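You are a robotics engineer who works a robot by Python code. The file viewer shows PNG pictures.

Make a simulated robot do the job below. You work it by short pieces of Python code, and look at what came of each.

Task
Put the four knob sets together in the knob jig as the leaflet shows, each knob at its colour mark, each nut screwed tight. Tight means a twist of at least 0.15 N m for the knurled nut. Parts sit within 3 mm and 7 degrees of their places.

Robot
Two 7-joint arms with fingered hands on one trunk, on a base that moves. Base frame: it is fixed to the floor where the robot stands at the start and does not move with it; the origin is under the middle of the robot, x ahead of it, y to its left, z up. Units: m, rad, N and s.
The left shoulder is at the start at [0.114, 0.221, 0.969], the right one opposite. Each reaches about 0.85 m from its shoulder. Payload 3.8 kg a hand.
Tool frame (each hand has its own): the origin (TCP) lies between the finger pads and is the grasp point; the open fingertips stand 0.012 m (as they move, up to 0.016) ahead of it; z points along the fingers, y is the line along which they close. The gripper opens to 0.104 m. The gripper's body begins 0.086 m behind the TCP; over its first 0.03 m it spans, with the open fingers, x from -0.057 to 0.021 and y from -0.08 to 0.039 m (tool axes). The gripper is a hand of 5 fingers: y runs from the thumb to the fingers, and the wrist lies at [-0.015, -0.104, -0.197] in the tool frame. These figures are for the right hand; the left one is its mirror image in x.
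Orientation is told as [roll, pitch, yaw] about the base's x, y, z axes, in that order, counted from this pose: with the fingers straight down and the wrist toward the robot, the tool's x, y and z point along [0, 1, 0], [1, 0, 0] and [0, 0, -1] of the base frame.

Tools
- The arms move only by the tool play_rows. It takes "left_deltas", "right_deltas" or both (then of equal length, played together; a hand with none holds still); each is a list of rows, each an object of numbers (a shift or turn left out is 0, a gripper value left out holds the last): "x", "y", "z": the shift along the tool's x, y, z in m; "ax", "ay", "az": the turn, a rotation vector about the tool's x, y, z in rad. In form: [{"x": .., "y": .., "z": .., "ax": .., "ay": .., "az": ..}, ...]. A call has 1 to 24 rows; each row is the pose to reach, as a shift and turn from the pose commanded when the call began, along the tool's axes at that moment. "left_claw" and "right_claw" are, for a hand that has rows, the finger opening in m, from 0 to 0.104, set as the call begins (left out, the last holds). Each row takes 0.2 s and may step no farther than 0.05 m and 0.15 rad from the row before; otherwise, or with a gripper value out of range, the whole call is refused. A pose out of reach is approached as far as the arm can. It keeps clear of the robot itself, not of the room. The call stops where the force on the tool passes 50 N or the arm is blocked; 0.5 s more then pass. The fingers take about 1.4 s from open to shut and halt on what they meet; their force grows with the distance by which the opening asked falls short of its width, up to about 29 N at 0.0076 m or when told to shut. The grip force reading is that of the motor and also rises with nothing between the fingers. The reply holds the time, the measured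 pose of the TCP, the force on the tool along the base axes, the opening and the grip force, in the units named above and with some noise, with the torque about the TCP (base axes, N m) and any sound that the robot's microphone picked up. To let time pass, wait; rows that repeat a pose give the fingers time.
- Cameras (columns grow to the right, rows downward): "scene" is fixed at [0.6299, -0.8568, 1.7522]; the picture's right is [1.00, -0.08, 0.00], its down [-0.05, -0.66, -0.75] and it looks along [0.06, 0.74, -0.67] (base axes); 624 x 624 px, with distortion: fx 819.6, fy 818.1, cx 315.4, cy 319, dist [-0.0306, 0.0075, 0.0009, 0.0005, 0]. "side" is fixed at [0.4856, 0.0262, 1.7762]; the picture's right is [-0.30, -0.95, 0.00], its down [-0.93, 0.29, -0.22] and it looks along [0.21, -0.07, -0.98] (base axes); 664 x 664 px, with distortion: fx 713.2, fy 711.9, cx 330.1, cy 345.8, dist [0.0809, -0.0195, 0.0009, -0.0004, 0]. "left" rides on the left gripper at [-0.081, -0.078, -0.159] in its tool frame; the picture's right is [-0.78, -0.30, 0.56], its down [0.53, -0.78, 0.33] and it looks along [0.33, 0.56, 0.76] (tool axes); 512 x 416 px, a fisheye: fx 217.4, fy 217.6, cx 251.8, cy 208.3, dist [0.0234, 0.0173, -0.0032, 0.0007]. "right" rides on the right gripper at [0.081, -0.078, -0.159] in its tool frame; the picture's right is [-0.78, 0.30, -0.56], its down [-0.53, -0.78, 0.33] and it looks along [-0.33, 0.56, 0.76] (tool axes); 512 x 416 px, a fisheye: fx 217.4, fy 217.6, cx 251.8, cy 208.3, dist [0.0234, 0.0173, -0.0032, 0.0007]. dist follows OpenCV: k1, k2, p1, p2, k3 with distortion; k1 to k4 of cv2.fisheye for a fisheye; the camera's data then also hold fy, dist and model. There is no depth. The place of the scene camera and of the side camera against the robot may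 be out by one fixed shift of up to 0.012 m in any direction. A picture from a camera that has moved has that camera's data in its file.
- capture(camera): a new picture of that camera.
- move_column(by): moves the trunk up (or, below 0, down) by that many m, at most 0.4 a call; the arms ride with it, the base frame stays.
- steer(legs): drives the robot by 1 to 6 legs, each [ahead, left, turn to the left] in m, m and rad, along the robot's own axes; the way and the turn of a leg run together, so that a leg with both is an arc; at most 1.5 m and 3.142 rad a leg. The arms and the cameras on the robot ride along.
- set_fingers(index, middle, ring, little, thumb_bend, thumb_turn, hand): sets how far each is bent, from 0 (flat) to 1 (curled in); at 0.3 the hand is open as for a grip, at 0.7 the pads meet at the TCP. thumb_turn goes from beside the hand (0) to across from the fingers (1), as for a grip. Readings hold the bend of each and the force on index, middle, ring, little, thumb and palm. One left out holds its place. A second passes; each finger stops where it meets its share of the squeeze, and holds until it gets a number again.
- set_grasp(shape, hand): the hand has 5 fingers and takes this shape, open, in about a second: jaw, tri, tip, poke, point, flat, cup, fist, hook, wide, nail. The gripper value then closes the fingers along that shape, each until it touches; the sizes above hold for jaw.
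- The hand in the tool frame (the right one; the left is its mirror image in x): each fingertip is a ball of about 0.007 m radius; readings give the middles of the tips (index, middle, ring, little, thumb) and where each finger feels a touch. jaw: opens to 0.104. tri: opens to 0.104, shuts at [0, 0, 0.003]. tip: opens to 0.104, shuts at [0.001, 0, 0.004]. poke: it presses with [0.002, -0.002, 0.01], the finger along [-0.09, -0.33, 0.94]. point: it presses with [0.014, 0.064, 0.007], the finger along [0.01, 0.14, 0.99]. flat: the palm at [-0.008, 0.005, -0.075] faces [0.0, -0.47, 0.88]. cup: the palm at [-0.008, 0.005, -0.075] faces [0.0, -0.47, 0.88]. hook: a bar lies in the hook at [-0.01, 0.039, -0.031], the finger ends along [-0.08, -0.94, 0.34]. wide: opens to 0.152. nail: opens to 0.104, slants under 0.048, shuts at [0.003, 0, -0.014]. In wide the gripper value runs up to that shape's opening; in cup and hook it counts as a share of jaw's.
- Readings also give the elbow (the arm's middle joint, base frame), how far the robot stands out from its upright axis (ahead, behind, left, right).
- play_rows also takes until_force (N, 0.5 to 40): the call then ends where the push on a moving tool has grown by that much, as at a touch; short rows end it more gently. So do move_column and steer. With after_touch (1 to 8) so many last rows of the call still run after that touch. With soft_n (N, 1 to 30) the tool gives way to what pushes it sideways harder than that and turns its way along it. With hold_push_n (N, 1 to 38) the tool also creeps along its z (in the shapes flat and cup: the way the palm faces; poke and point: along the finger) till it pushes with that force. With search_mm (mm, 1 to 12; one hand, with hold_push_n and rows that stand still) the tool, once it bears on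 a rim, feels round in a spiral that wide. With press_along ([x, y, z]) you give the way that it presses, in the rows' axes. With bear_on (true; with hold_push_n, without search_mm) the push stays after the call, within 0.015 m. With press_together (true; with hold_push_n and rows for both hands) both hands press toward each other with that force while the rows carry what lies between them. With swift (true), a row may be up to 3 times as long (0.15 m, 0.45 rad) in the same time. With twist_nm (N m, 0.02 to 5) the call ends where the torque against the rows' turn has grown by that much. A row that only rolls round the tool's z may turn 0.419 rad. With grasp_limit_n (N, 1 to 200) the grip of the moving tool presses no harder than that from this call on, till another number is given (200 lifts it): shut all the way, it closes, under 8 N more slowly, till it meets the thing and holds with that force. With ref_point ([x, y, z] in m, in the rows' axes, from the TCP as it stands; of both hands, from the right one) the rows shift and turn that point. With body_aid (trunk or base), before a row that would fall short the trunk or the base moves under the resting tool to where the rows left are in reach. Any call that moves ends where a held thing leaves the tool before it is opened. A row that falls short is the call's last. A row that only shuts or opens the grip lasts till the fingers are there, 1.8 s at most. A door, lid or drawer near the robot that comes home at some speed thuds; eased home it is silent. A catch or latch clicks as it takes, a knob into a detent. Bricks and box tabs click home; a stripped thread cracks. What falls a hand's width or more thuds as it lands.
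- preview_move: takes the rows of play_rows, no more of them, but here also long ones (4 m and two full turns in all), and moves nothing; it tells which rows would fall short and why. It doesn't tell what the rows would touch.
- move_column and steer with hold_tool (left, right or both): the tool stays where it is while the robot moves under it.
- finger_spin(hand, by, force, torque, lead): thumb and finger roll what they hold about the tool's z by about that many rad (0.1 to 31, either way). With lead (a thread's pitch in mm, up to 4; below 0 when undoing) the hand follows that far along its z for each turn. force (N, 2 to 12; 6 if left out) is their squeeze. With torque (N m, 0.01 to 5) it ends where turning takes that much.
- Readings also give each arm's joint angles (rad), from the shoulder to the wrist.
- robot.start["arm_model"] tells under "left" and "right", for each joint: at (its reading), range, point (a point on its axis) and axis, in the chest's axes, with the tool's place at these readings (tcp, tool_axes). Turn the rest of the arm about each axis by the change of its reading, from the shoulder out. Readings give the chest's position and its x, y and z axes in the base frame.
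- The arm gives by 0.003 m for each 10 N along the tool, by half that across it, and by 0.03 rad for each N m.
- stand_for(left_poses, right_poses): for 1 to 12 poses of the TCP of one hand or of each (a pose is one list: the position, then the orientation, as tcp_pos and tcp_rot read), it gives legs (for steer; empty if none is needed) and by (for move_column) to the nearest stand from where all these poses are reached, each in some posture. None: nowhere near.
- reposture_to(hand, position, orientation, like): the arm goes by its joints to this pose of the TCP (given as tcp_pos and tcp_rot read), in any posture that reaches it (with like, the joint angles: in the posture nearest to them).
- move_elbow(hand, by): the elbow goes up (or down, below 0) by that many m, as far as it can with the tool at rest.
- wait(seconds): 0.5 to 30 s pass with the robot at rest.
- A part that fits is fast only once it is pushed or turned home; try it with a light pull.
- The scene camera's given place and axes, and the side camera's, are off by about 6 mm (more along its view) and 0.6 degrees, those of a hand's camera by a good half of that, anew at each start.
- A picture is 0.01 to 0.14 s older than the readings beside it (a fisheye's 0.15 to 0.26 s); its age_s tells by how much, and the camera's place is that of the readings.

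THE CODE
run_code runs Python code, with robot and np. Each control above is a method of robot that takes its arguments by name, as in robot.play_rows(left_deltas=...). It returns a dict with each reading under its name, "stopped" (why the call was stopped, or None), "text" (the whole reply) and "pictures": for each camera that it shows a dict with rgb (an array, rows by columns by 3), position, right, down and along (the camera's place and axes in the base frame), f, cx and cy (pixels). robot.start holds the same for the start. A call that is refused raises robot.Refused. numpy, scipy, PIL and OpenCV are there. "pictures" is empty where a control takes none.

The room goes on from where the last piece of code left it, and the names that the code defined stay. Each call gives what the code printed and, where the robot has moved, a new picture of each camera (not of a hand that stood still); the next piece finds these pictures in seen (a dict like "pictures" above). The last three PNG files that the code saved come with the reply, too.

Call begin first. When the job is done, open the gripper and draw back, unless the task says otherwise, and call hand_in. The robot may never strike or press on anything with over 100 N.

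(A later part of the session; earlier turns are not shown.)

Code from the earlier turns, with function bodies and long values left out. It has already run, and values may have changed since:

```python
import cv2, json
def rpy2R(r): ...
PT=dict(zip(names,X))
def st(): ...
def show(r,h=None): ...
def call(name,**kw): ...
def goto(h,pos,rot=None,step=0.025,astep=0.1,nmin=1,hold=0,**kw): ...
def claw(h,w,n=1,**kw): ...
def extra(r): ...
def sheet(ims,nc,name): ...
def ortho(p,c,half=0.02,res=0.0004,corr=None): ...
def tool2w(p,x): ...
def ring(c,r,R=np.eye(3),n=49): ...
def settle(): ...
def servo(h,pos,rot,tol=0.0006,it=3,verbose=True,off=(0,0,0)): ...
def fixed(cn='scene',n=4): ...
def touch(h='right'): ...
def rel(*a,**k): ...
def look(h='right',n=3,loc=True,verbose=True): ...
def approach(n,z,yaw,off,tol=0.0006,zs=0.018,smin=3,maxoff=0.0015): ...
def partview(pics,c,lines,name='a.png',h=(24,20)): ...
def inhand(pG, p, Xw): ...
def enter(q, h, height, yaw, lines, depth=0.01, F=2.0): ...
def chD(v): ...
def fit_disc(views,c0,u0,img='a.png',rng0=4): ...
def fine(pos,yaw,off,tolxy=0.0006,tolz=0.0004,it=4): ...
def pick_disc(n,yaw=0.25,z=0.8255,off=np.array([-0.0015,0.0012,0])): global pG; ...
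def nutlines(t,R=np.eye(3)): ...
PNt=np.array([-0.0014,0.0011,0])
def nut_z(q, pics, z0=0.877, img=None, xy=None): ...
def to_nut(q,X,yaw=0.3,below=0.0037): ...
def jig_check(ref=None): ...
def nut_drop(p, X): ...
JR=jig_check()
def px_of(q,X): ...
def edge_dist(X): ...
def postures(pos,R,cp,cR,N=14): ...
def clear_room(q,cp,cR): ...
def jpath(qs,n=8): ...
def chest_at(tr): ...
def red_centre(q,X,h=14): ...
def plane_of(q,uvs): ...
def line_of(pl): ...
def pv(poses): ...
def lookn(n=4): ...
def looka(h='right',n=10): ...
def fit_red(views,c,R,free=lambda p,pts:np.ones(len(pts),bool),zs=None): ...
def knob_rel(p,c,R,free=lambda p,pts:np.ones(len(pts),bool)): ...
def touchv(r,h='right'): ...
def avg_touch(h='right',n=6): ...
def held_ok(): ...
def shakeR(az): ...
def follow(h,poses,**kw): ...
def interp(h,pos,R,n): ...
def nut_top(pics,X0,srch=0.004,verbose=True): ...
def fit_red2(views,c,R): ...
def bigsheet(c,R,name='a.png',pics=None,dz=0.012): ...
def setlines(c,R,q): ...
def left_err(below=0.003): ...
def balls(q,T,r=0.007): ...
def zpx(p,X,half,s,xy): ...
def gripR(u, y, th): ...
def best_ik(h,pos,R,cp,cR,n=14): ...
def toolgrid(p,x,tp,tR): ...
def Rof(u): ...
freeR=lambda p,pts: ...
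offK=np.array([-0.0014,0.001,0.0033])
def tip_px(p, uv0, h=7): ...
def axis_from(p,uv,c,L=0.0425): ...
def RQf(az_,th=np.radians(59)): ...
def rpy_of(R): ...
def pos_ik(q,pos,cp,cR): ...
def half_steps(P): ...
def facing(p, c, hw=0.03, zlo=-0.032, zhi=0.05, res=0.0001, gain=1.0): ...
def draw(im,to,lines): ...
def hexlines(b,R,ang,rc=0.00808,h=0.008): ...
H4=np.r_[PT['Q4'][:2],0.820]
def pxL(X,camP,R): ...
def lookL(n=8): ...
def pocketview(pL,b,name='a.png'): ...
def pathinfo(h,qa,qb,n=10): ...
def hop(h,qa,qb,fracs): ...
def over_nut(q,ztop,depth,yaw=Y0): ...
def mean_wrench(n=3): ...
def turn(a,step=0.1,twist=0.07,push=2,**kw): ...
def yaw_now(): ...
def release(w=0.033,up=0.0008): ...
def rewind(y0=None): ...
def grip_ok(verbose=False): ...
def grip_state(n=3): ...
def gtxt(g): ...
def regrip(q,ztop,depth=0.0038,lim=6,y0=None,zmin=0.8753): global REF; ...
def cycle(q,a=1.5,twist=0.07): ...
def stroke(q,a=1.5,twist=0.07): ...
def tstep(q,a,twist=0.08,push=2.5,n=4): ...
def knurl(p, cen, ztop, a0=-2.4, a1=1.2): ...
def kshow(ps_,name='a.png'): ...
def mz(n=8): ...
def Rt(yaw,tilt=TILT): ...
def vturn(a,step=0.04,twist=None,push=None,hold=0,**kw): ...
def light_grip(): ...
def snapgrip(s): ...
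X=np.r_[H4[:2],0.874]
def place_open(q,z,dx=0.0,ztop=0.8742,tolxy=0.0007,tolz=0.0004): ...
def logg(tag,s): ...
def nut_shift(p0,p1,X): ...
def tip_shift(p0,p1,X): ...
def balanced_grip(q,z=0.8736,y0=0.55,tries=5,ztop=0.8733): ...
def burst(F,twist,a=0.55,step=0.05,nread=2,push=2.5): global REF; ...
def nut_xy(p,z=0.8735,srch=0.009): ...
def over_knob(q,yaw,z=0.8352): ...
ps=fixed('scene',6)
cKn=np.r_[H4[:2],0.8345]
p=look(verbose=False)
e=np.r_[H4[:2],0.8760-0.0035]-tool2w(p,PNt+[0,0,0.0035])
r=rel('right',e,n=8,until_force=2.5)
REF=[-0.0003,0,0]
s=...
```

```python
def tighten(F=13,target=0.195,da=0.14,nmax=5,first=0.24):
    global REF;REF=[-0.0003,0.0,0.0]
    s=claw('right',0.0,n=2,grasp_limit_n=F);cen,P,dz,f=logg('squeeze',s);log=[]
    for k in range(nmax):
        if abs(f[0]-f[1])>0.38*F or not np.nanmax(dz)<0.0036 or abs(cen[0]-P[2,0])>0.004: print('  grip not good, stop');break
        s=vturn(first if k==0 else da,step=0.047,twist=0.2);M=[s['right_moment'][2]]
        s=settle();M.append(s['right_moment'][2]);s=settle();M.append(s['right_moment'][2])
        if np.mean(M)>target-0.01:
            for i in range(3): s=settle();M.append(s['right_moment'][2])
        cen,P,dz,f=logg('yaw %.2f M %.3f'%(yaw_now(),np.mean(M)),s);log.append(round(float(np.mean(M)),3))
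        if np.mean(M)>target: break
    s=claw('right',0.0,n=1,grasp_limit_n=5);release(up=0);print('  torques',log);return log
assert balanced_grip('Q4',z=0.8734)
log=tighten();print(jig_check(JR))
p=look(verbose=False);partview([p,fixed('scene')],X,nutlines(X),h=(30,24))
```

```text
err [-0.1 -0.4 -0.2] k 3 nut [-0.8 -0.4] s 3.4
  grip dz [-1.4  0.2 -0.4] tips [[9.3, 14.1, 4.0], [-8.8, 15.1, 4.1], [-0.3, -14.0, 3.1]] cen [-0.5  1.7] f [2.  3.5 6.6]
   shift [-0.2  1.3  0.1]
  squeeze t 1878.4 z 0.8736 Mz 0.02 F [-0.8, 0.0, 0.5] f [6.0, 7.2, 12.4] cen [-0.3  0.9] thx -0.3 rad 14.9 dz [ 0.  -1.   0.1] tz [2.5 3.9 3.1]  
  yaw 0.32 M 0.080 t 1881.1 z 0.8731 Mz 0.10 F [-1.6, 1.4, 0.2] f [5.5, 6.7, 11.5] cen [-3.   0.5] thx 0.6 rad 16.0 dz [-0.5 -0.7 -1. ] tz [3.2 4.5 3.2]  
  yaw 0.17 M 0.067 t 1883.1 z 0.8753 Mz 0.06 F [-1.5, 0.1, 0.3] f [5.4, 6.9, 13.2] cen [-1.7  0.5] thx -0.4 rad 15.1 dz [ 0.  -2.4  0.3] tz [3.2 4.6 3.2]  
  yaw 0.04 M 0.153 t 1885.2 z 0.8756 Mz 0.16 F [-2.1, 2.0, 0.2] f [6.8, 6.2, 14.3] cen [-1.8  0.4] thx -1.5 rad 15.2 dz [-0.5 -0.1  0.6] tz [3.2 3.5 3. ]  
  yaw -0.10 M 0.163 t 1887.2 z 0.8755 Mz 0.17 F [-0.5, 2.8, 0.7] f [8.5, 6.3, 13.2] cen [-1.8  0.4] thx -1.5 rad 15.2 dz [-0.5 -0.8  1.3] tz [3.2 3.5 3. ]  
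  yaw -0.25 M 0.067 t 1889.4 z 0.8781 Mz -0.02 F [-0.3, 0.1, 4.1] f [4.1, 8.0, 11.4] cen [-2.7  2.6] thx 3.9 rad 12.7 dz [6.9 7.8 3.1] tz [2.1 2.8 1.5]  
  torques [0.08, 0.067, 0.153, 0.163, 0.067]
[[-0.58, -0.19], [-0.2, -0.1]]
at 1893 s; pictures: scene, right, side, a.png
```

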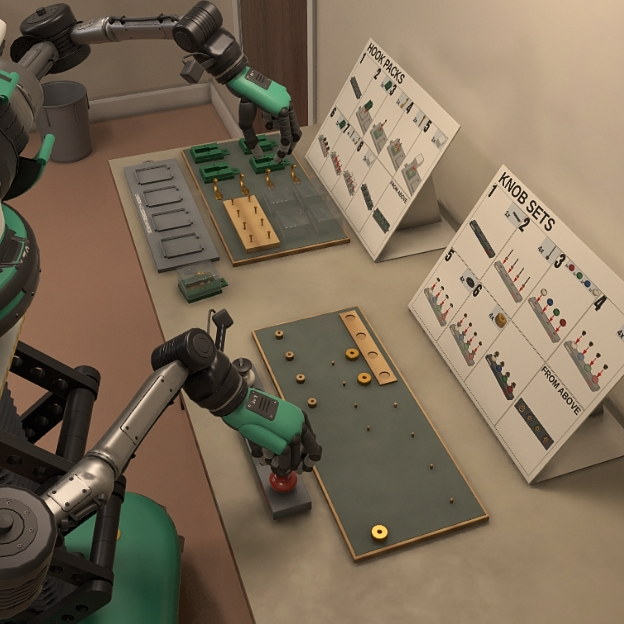

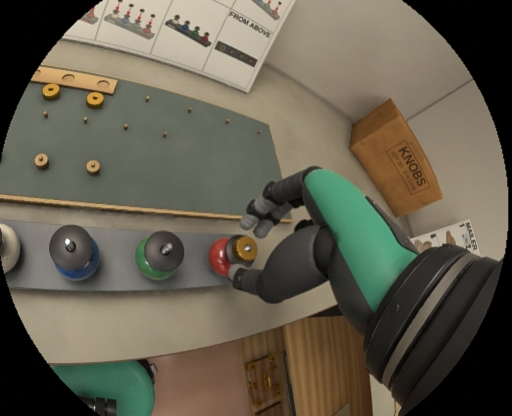

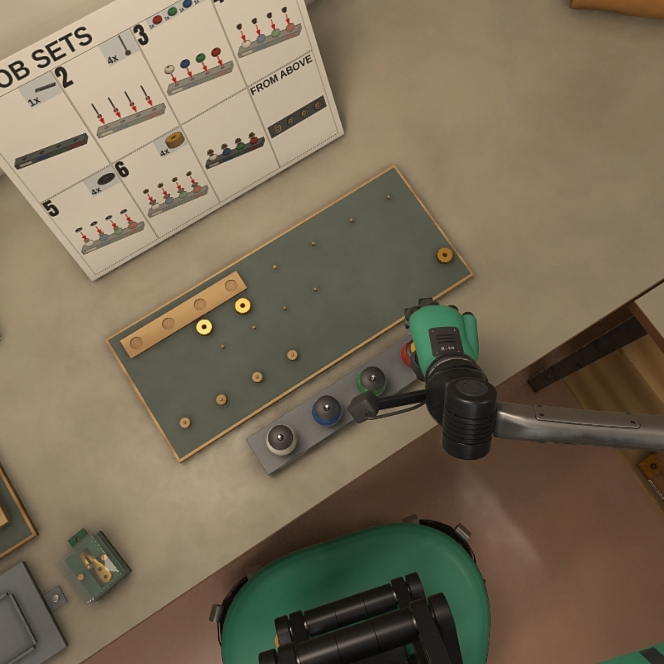

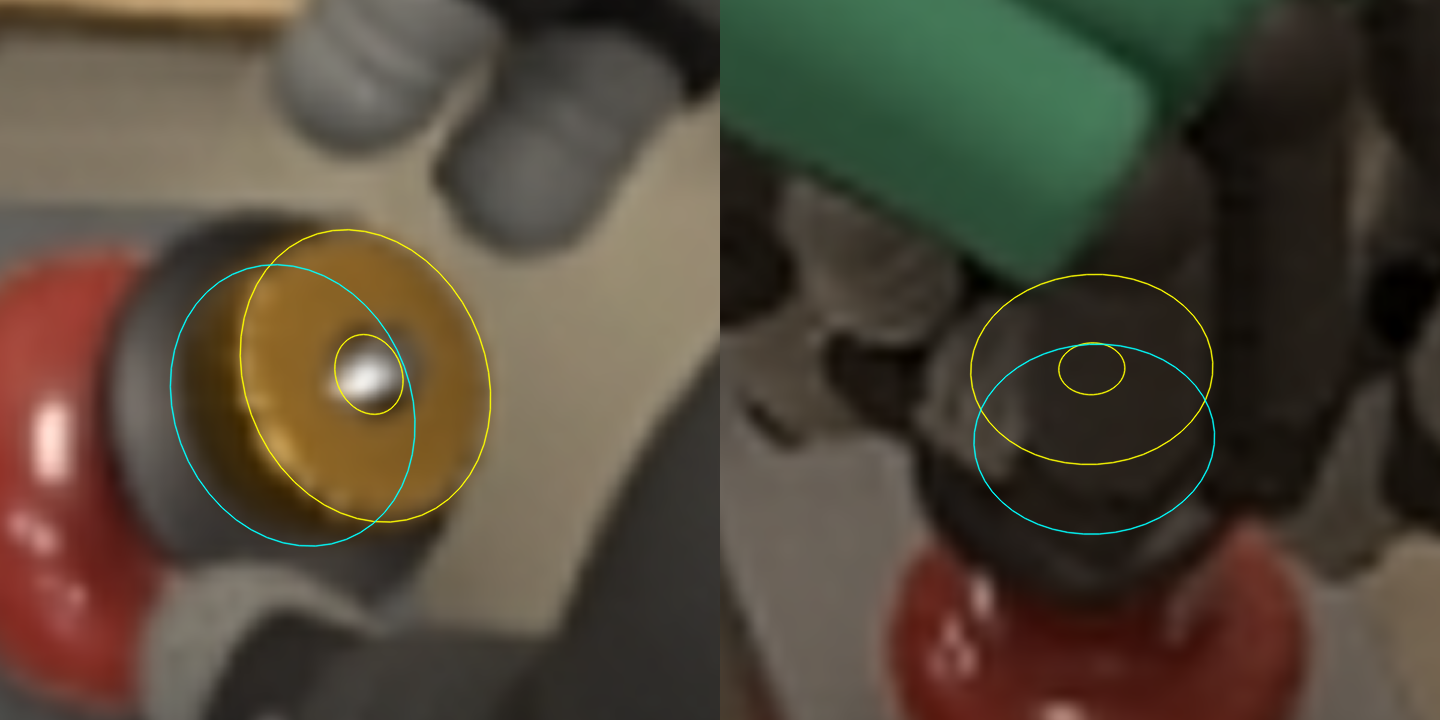

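```python
def rd(n):
    M=[];F=[]
    for i in range(n):
        s=settle();M.append(s['right_moment'][2]);F.append(s['right_force'][2])
    return s,float(np.mean(M)),float(np.mean(F))
def preload(Fz,want=2.5):
    if Fz<want-1.2: rel('right',[0,0,-min(0.0012,(want-Fz)*0.00045)],n=1);return True
    return False
def find_bite(nmax=9,da=0.07,thr=0.068):
    global REF;REF=[-0.0003,0.0,0.0];log=[]
    s,m,Fz=rd(2)
    for k in range(nmax):
        preload(Fz);vturn(0.15 if k==0 else da,step=0.05);s,m,Fz=rd(3);cen,P,dz,f=snapgrip(s);log.append((round(yaw_now(),2),round(m,3),round(Fz,1),np.round(dz*1e3).tolist()))
        if np.nanmax(dz)>0.0045 and np.nanmin(dz)>0.002: print('  rode up',log);return None
        if m>thr: break
    print('  bite',log);return m,Fz
def drive(F=16,target=0.2,da=0.07,nmax=6,Fz=2.5):
    s=claw('right',0.0,n=2,grasp_limit_n=F);cen,P,dz,f=logg('squeeze',s);log=[]
    for k in range(nmax):
        if abs(f[0]-f[1])>0.4*F or not np.nanmin(dz)<0.002 or abs(cen[0]-P[2,0])>0.0042: print('  grip not good, stop');break
        preload(Fz,2.2)
        vturn(da,step=0.035);s,m,Fz=rd(2)
        if m>target-0.015: s,m2,Fz=rd(4);m=(2*m+4*m2)/6
        cen,P,dz,f=logg('yaw %.2f M %.3f Fz %.1f'%(yaw_now(),m,Fz),s);log.append(round(m,3))
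        if m>target or (k>0 and m<max(log)-0.045): break
    s=claw('right',0.0,n=1,grasp_limit_n=5);release(up=0);print('  torques',log);return log
assert balanced_grip('Q4',z=0.8733,y0=0.35)
b=find_bite()
if b and b[0]>0.06: log=drive(Fz=b[1])
else: release(up=0)
print(jig_check(JR))
p=look(verbose=False);partview([p,fixed('scene')],X,nutlines(X),h=(30,24))
```

```text
err [ 0.5  0.3 -0.2] k 4 nut [-0.7 -0.3] s 3.6
  grip dz [ 0.7 -1.   0.4] tips [[9.1, 13.7, 3.3], [-9.1, 13.1, 4.3], [-0.6, -15.6, 2.7]] cen [0.4 0.3] f [3.7 2.6 7. ]
   shift [ 0.5 -0.6 -0. ]
  bite [(0.2, 0.047, 0.9, [-0.0, 1.0, -1.0]), (0.13, 0.043, 2.7, [-1.0, 4.0, 1.0]), (0.06, 0.057, 3.1, [-1.0, 4.0, -0.0]), (-0.01, 0.063, 1.2, [-0.0, 1.0, 1.0]), (-0.08, 0.057, 3.0, [0.0, 1.0, 2.0]), (-0.15, 0.063, 2.9, [1.0, 2.0, 1.0]), (-0.22, 0.087, 3.4, [1.0, 1.0, 2.0])]
  squeeze t 1920.7 z 0.8738 Mz 0.11 F [-1.7, -0.6, 2.9] f [8.6, 8.3, 17.3] cen [-0. -0.] thx 0.2 rad 15.4 dz [-0.7  0.4  0.5] tz [4.1 3.1 3.7]  
  yaw -0.29 M 0.115 Fz 4.1 t 1922.6 z 0.8743 Mz 0.12 F [-1.5, -0.6, 3.6] f [9.0, 9.5, 18.8] cen [ 0.1 -0.1] thx 0.2 rad 15.3 dz [-1.1  0.5  1. ] tz [4.1 3.7 3.7]  
  yaw -0.35 M 0.160 Fz 3.3 t 1924.2 z 0.8744 Mz 0.15 F [-2.5, -0.4, 3.3] f [10.2, 10.0, 18.5] cen [ 0.1 -0.1] thx 0.2 rad 15.3 dz [-0.2  0.4  0.1] tz [4.1 3.7 3.7]  
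  yaw -0.43 M 0.180 Fz 3.6 t 1926.1 z 0.8744 Mz 0.18 F [-2.3, -0.7, 3.9] f [10.0, 10.8, 19.1] cen [ 0.1 -0.1] thx 0.2 rad 15.3 dz [-0.8  0.4  0.3] tz [4.1 3.7 3.7]  
  yaw -0.49 M 0.182 Fz 3.4 t 1929.9 z 0.8744 Mz 0.18 F [-2.3, 0.1, 3.6] f [9.8, 10.1, 19.7] cen [-0.3  0.1] thx 0.9 rad 15.0 dz [-1.6  0.7  1.7] tz [4.2 3.7 1.9]  
  yaw -0.57 M 0.197 Fz 3.7 t 1933.6 z 0.8744 Mz 0.19 F [-2.6, -0.6, 3.8] f [10.0, 11.3, 19.4] cen [-0.6 -0.1] thx 0.7 rad 15.0 dz [0.2 1.7 1.4] tz [4.1 3.7 3.1]  
  yaw -0.63 M 0.197 Fz 4.0 t 1937.4 z 0.8745 Mz 0.19 F [-2.7, -0.1, 3.7] f [11.3, 12.7, 19.3] cen [-0.2  0. ] thx 0.8 rad 15.1 dz [0.2 0.9 1.7] tz [3.7 3.7 2.6]  
  torques [0.115, 0.16, 0.18, 0.182, 0.197, 0.197]
[[-0.54, -0.25], [-0.21, -0.14]]
at 1941 s; pictures: scene, right, side, a.png
```

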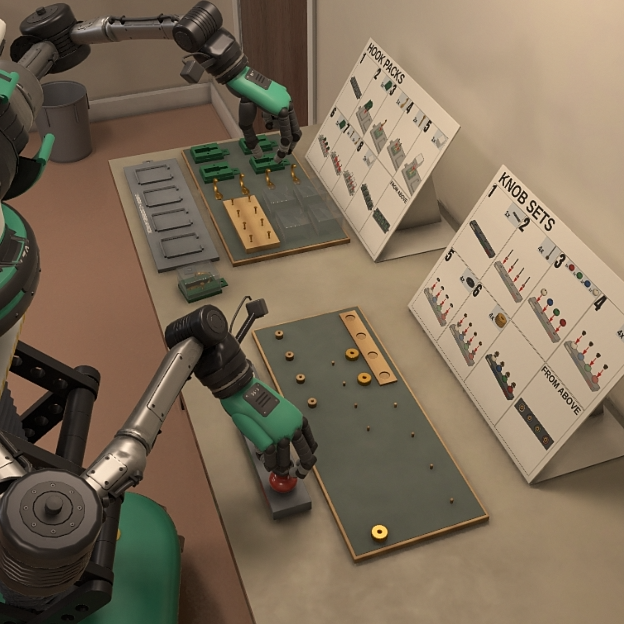

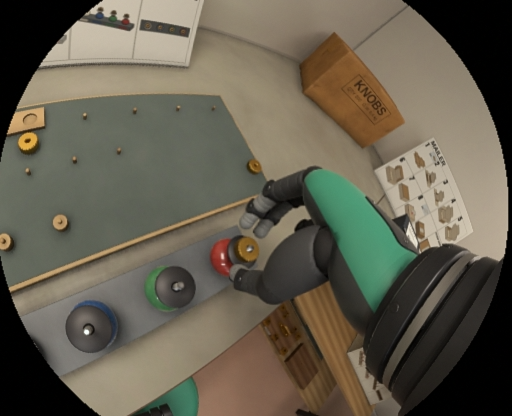

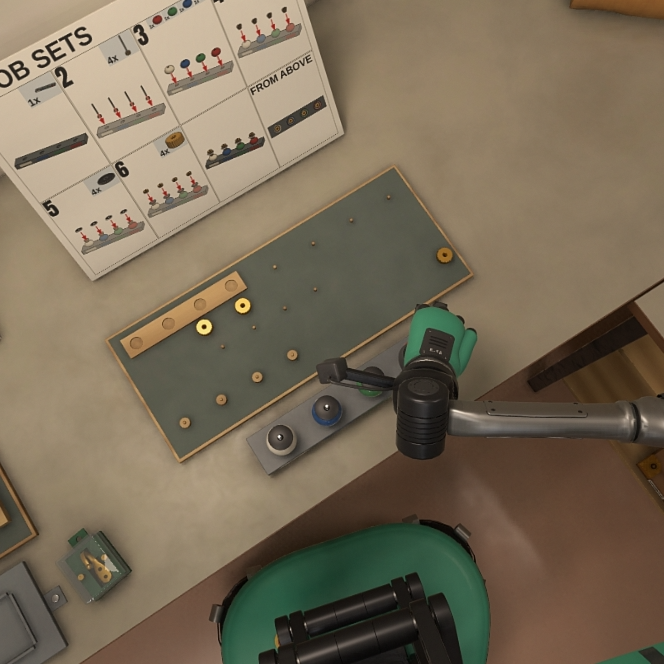

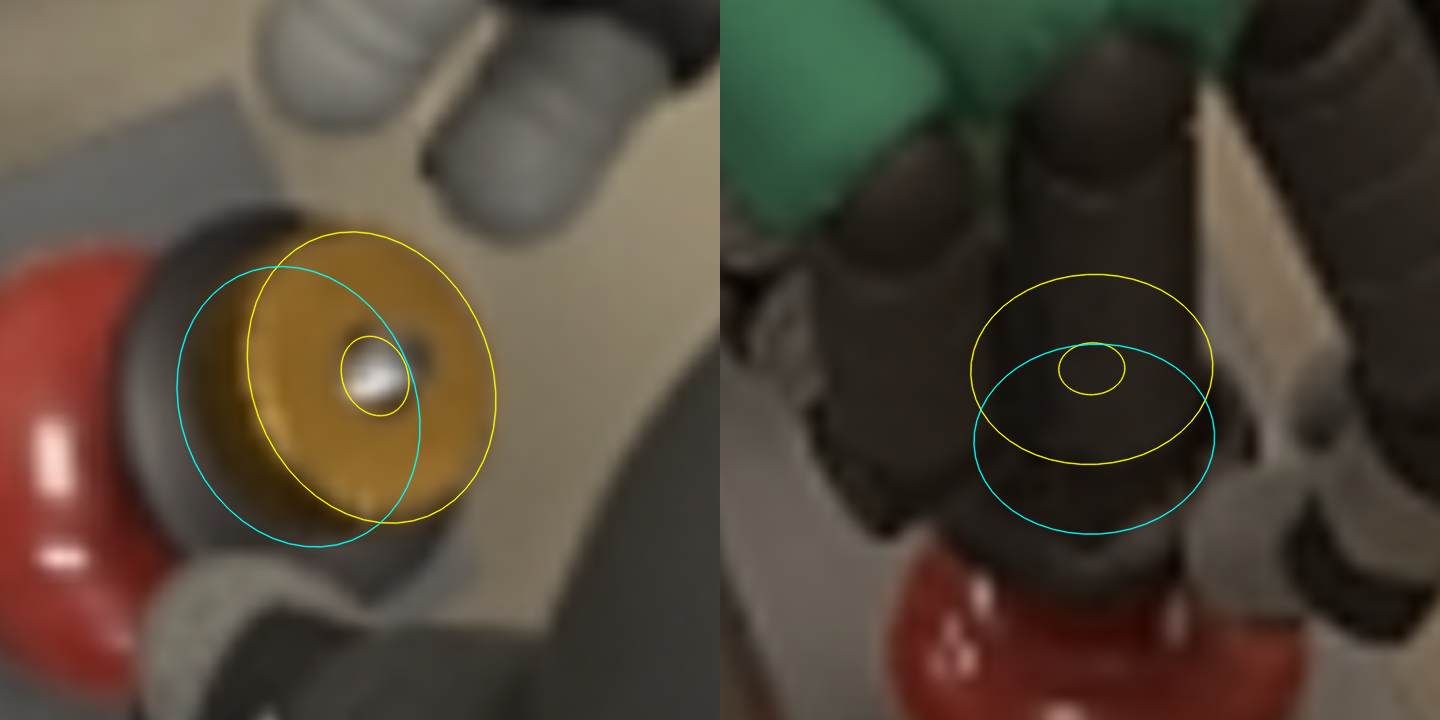

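```python
r=rel('right',[0,0,0.012],n=4,until_force=3);assert not r['stopped']
r=goto('right',[0.66,-0.18,0.97],[0,0,0.27],step=0.02,astep=0.12)
r=goto('right',[0.66,-0.18,1.035],[0,0,0.27],step=0.02);settle()
pR=look(n=6);ps=fixed('scene',8);pS=fixed('side',8)
NT=nut_top([pR,pS,ps],np.r_[H4[:2],0.8735]);print(np.round((NT-H4)*1e3,2))
r=goto('right',[0.74,-0.10,0.98],[0,0,0.27],step=0.025);settle();pR=look(n=6)
def tipl(n,yaw,half=0.0235):
    R=rpy2R([0,0,yaw])[:2,:2];T=np.array([[0.0092,half],[-0.0096,half],[0,-half-.001]])@R.T+PT[n][:2]
    return [(ring(np.r_[t,0.815],0.0085),(0,255,255)) for t in T]
ims=[]
for n,yaw in (('N4',0.55),('N2',-0.5),('N1',-0.5)):
    c=np.r_[PT[n][:2],0.815];o=np.clip(ortho(pR,c,half=0.06,res=0.0002,corr=pR['corr']),0,255).astype(np.uint8).copy()
    for L,col in tipl(n,yaw): cv2.polylines(o,[np.round(np.c_[300-(L[:,1]-c[1])/0.0002,300-(L[:,0]-c[0])/0.0002]).astype(np.int32)],False,col,1,cv2.LINE_AA)
    ims.append(o)
sheet(ims,3,'a.png')
```

```text
loc (7, 66) e [ 0.5   0.87 -0.8   1.22 -0.97 -1.05] med px 0.04 bad []
  nut top [ 0.6364 -0.1401  0.8739] [('right', [0.19, -0.08], 10.6, np.float64(7.1)), ('side', [0.14, 0.12], 10.5, np.float64(7.3)), ('scene', [-0.26, 0.08], 10.6, np.float64(7.5))]
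[-0.13 -0.5  53.88]
loc (7, 65) e [ 0.02 -0.28  0.03 -0.37 -1.83 -0.74] med px 0.03 bad []
at 1950 s; pictures: scene, right, side, a.png
```

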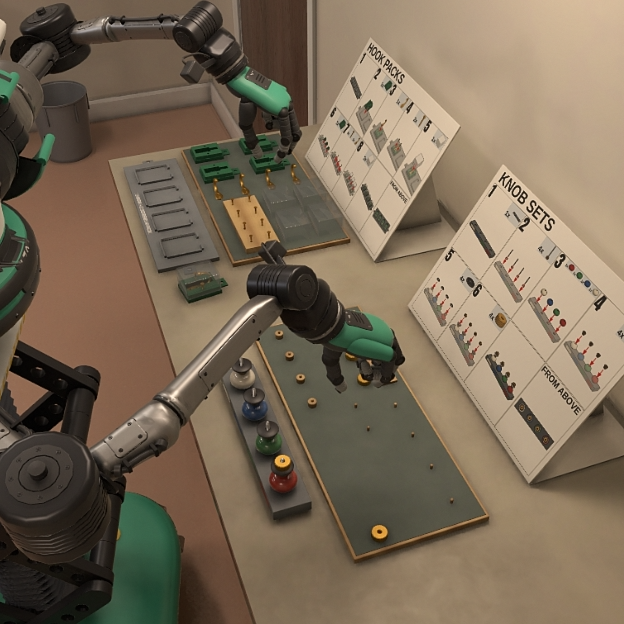

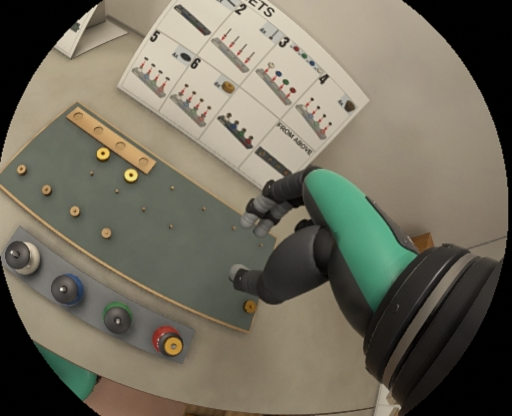

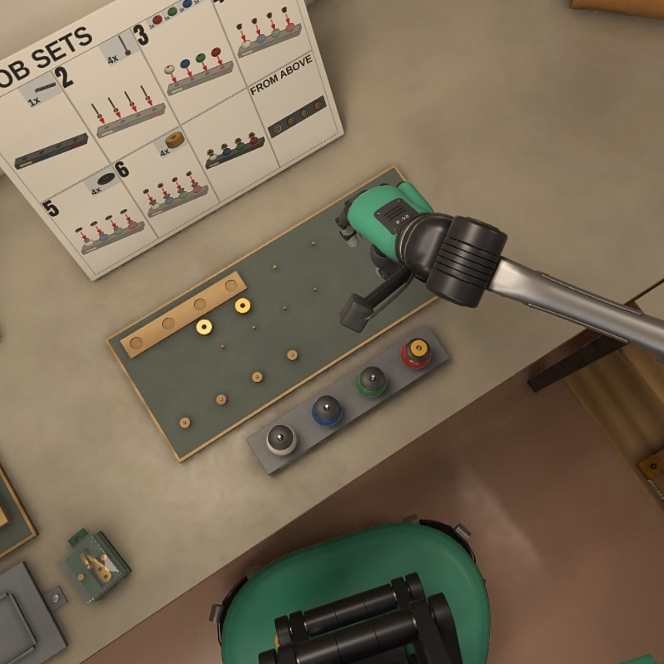

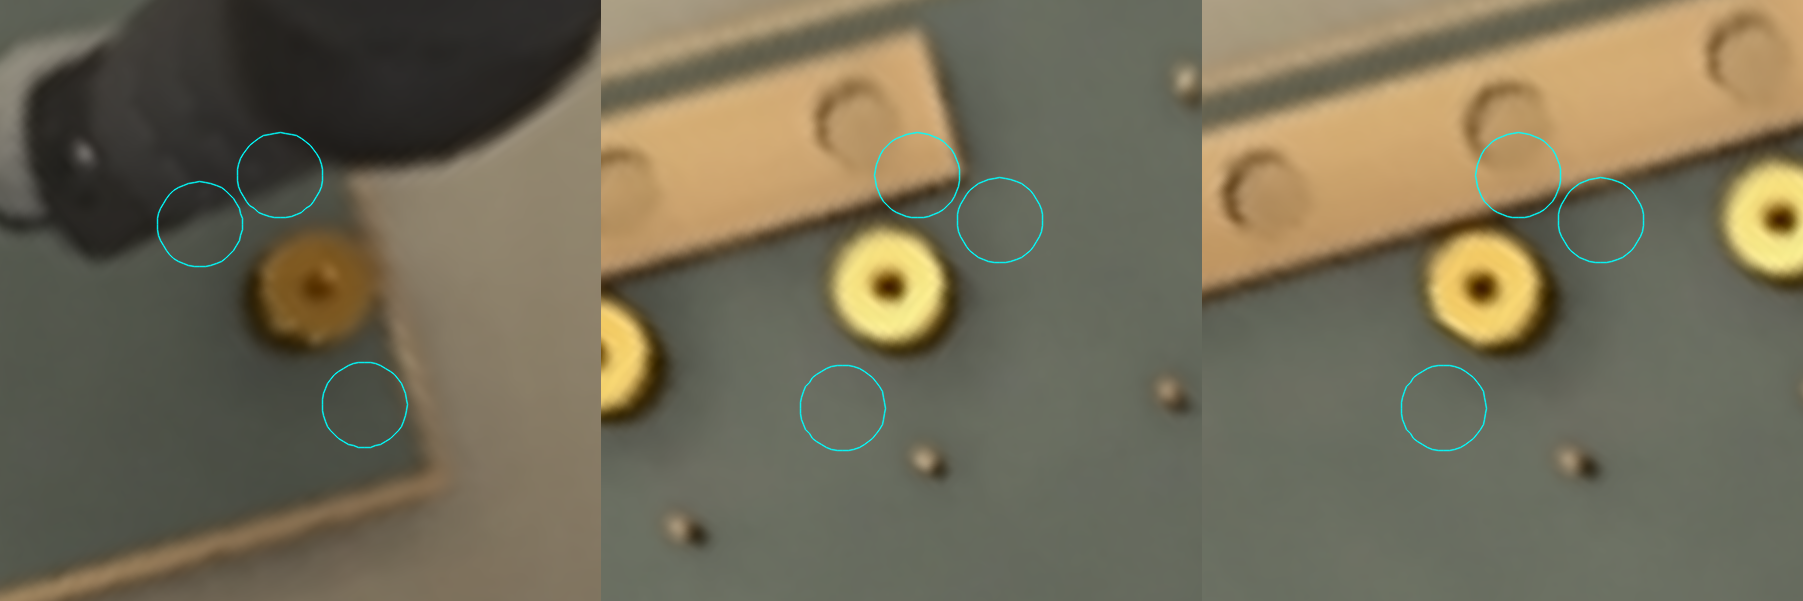

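```python
n='N4';yaw=0.42
claw('right',0.032,n=1)
goto('right',np.r_[PT[n][:2],0.91],[0,0,yaw],step=0.025)
p=approach(n,0.8265,yaw,PNt,smin=2,tol=0.001)
if p is not None:
    p=fine(np.r_[PT[n][:2],0.8240],yaw,PNt,tolz=0.0004);pG=p
    show(st(),'right');print(touch())
    partview([p,fixed('scene')],PT[n],nutlines(PT[n]),h=(30,24))
```

```text
above N4 seen off [0.01 0.1 ] [10.8] score 4.8
  near N4 seen off [0.18 0.15] [10.9] score 4.9
 servo err [-0.65  0.33  0.44] [-2.9  2.5  1.9]
  at N4 seen off [0.05 0.12] [11.] score 4.9
  fine [-0.65  0.32 -2.07]
  fine [0.07 0.05 0.31]
t=1959.0 stopped=None
 right pos [ 0.7608 -0.226   0.8247] rot [ 0.002 -0.004  0.416] F [0.3, 0.8, -0.2] M [0.02, 0.01, -0.03] w 0.0337 gf 0.0 ff [0.0, 0.0, 0.0, 0.0, 0.1, 0.0] q [ 1.24  1.04 -1.43  1.54 -1.87  0.68 -3.  ]
None
at 1959 s; pictures: scene, right, side, a.png
```

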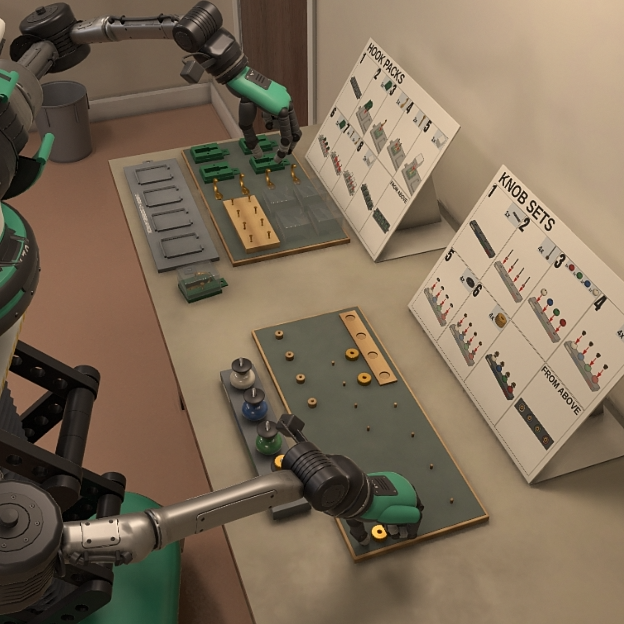

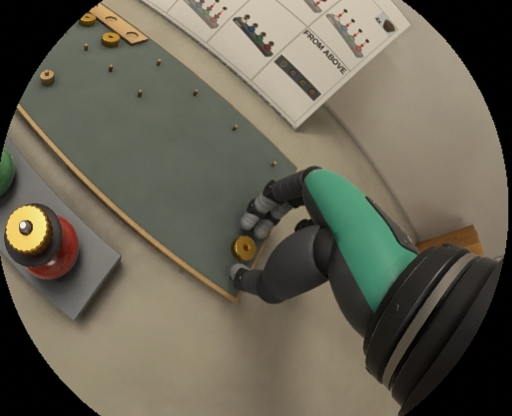

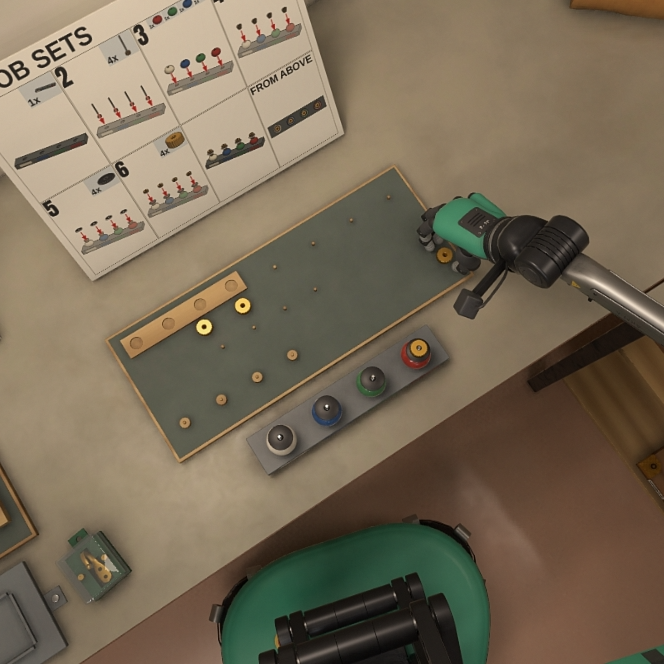

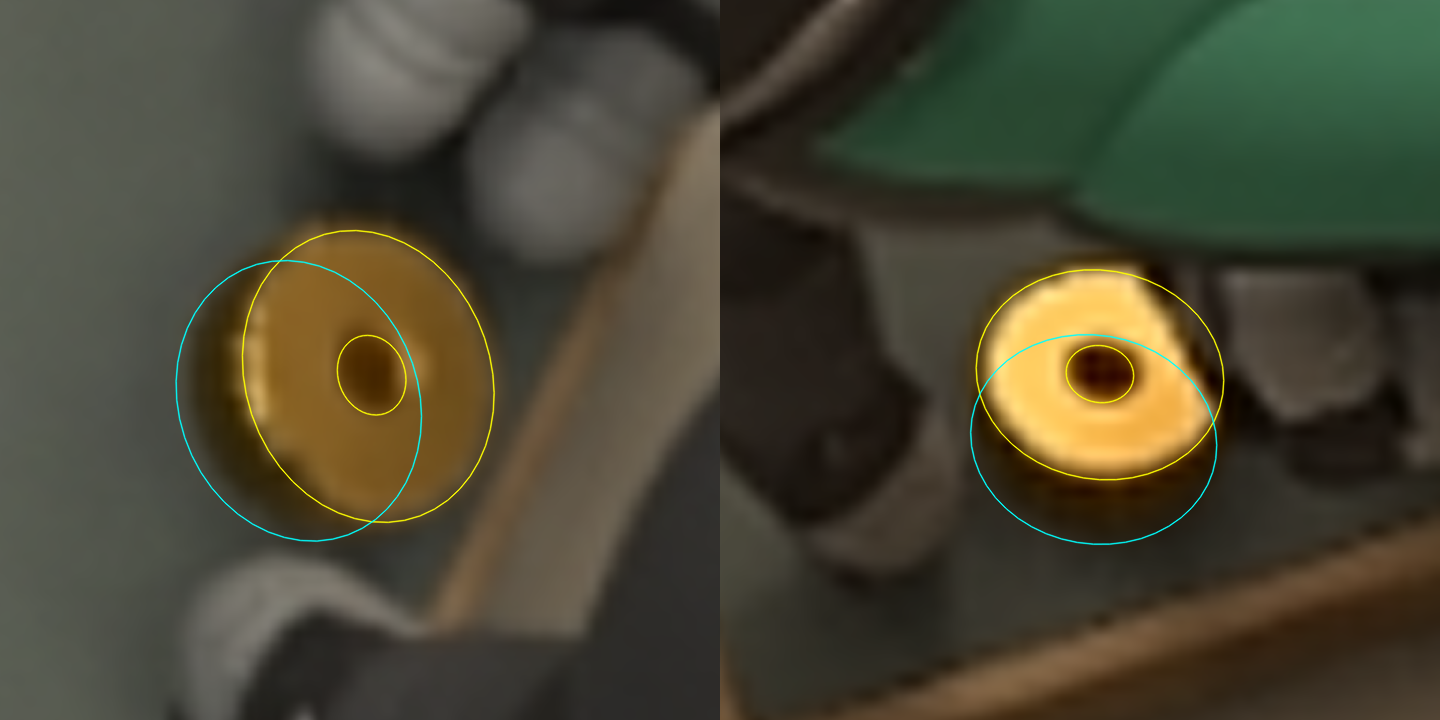

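```python
claw('right',0.0,n=3,grasp_limit_n=3.5);claw('right',0.0,n=2,grasp_limit_n=5.5);g=grip_state();print(gtxt(g),st()['right_force'])
assert np.isfinite(g['dz']).all() and g['dz'].max()<0.002
r=rel('right',[0,0,0.012],n=4);r=call('wait',seconds=1.5);g=grip_state();print(gtxt(g))
p=look(verbose=False);h=inhand(pG,p,PT[n])
partview([p,fixed('scene')],tool2w(p,h),nutlines(tool2w(p,h)),h=(30,24))
```

```text
dz [0.3 1.5 1.3] tipz [3.8 3.  2.8] cen [ 1.6 -0.4] rad 16.7 f [1.2, 1.7, 3.0] [-0.1, 0.3, 0.6]
dz [0.2 0.8 1.2] tipz [3.8 3.  2.8] cen [ 1.6 -0.4] rad 16.7 f [1.2, 1.7, 2.7]
  moved in hand [ 0.07 -0.78  0.  ] -> [-1.32  0.4   1.69]
at 1967 s; pictures: scene, right, side, a.png
```

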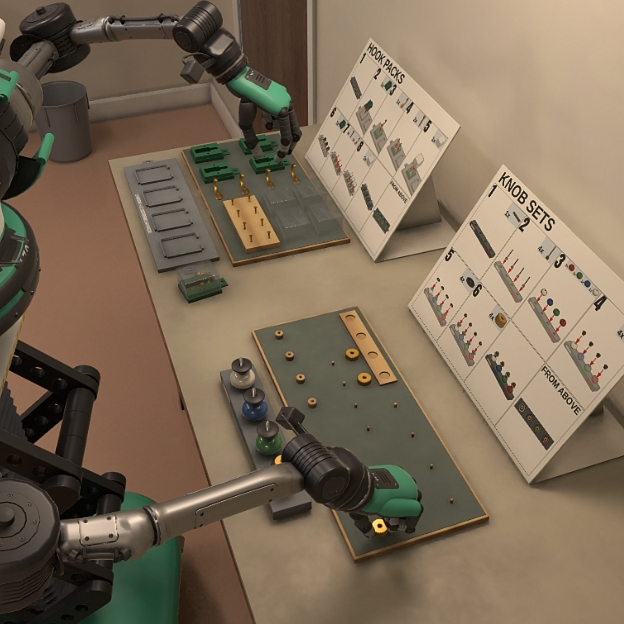

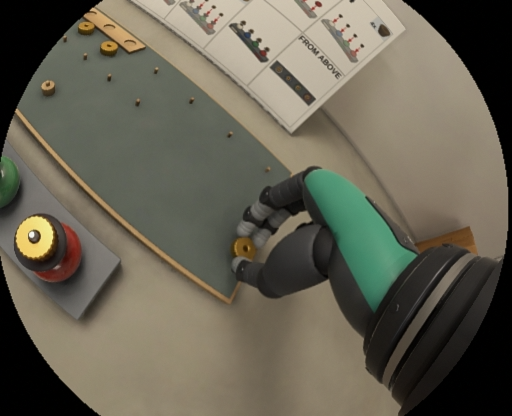

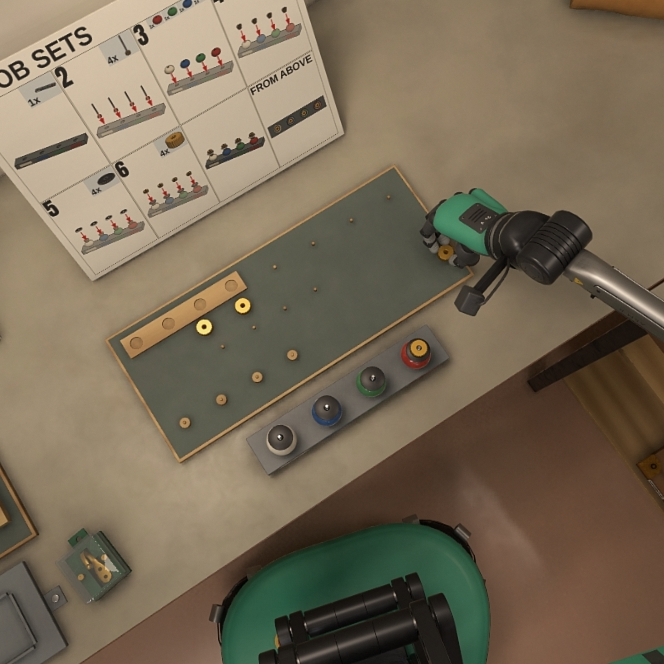

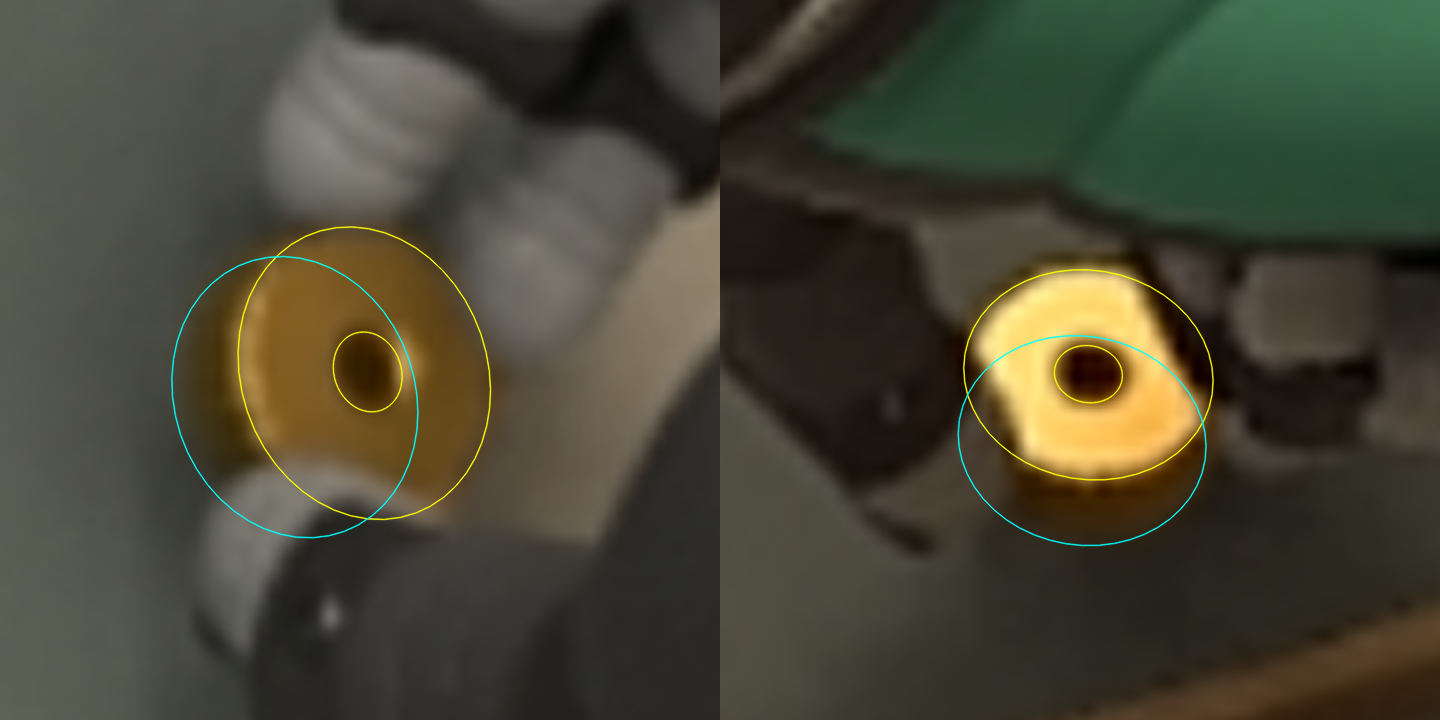

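```python
def held_nut():
    f=st()['right_finger forces'];return f[4]>1.5 and f[0]>0.4 and f[1]>0.4 and st()['right_width']>0.009
goto('right',[0.755,-0.20,0.87],[0,0,0.42],step=0.012)
goto('right',[0.70,-0.06,0.91],[0,0,0.45],step=0.015);assert held_nut();print(gtxt(grip_state(2)))
p=look(verbose=False);h=inhand(pG,p,PT[n])
r,p=enter('Q3',h,0.010,0.45,nutlines,depth=0.008,F=1.8);print(gtxt(grip_state(2)))
```

```text
dz [-0.2  0.9  2.6] tipz [3.8 3.  2.8] cen [ 1.6 -0.4] rad 16.7 f [1.4, 1.7, 2.7]
  moved in hand [ 0.05 -0.8   0.  ] -> [-1.34  0.38  1.69]
 servo err [ 0.67 -0.51 -5.8 ] [-3.7  3.2  2.9]
 servo err [ 0.21  0.14 -0.12] [-3.4  2.8  3.5]
entered? None [-0.37 -1.31] bottom z 0.8723 [1.0, 0.3, -0.4]
dz [-0.2  1.1  2.3] tipz [3.8 3.  2.8] cen [ 1.6 -0.4] rad 16.7 f [1.3, 1.7, 2.6]
at 1979 s; pictures: scene, right, side, a.png
```

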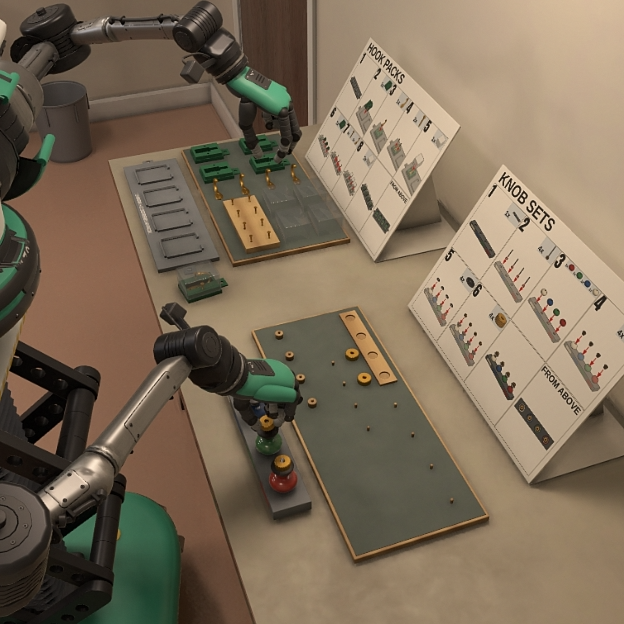

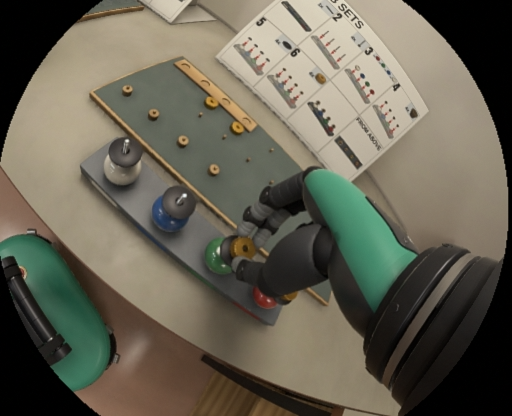

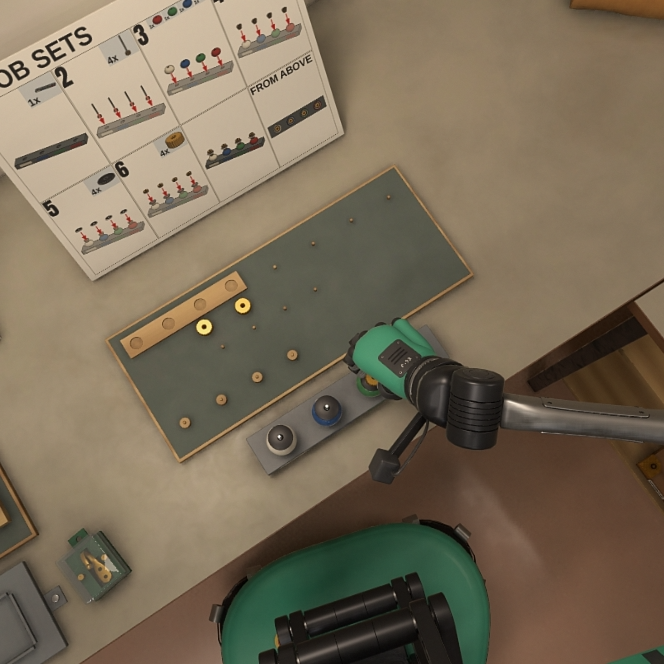

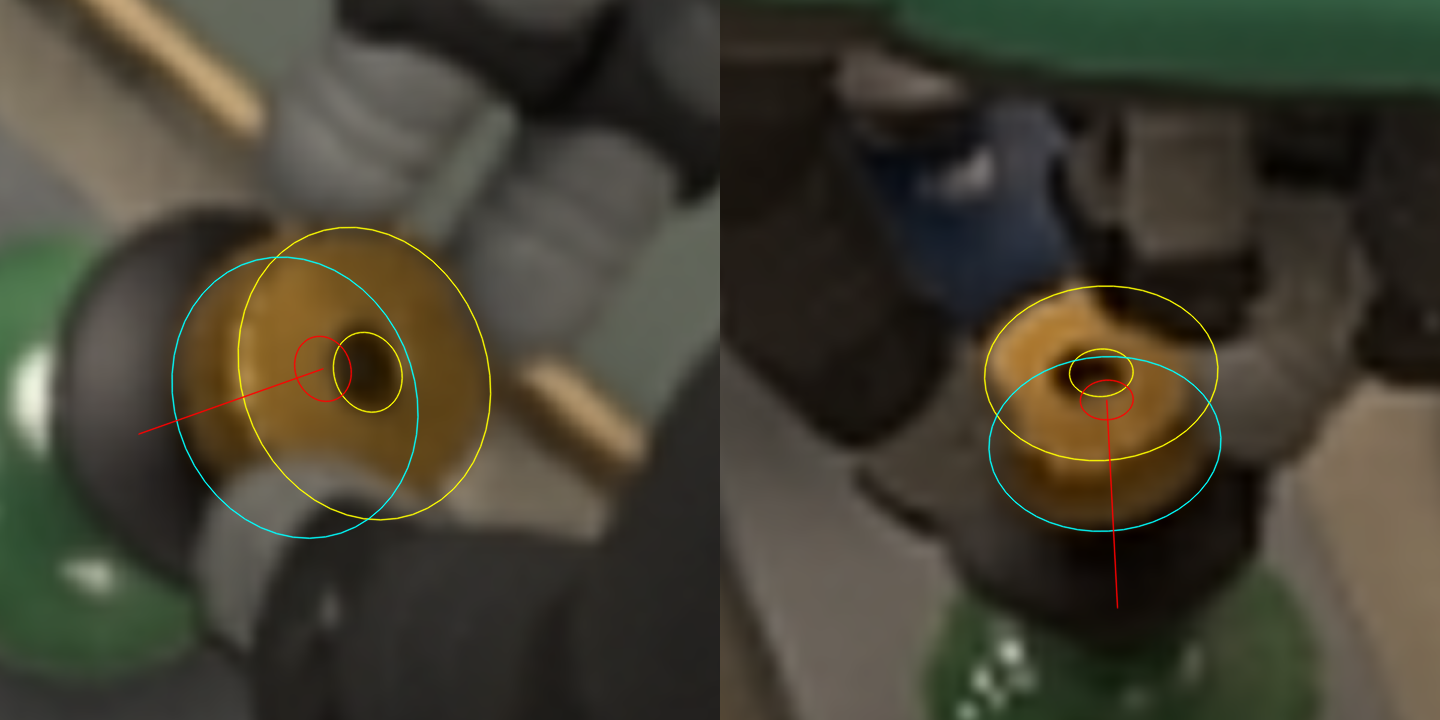

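```python
def to_thread(q,h):
    p=look(verbose=False);t=tool2w(p,h);e=PT[q][:2]-t[:2]
    r=rel('right',[e[0]*.7,e[1]*.7,0.8752-t[2]],n=8,until_force=1.6);settle()
    p=look(verbose=False);t=tool2w(p,h);print('thread',r['stopped'],np.round((t[:2]-PT[q][:2])*1e3,2),'top %.4f'%t[2],st()['right_force']);print(gtxt(grip_state(2)))
    return p,t,r
p,t,r=to_thread('Q3',h)
assert 0.8755<t[2]<0.880
REF=[-0.0004,-0.0003,0]
claw('right',0.0,n=2,grasp_limit_n=6)
r=turn(1.3,twist=0.07,push=2);print(r['stopped'],r['right_force'],r['right_moment'],r['right_tcp_pos'],extra(r));print(gtxt(grip_state(2)))
p=look(verbose=False);X3=np.r_[PT['Q3'][:2],0.8775]
partview([p,fixed('scene')],X3,nutlines(X3),h=(30,24))
```

```text
thread stopped in row 7 (right hand): the force on the tool changed by as much as was asked; the commanded pose now lies on the row's line, as far along as the tool got [-0.13 -0.38] top 0.8778 [0.5, -0.1, 0.8]
dz [ 0.1 -0.5  1.2] tipz [3.8 4.2 2.8] cen [ 1.1 -0.2] rad 16.8 f [1.2, 2.2, 3.4]
None [-0.3, -0.1, 1.9] [0.01, 0.02, 0.0] [0.6178, -0.071, 0.8803] ["right joints allow a turn about the tool's z of: [4.363, -1.745]"]
dz [-0.1 -0.4  2.3] tipz [4.  4.2 1.9] cen [0.4 0.3] rad 15.9 f [2.1, 2.8, 3.8]
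at 1987 s; pictures: scene, right, side, a.png
```

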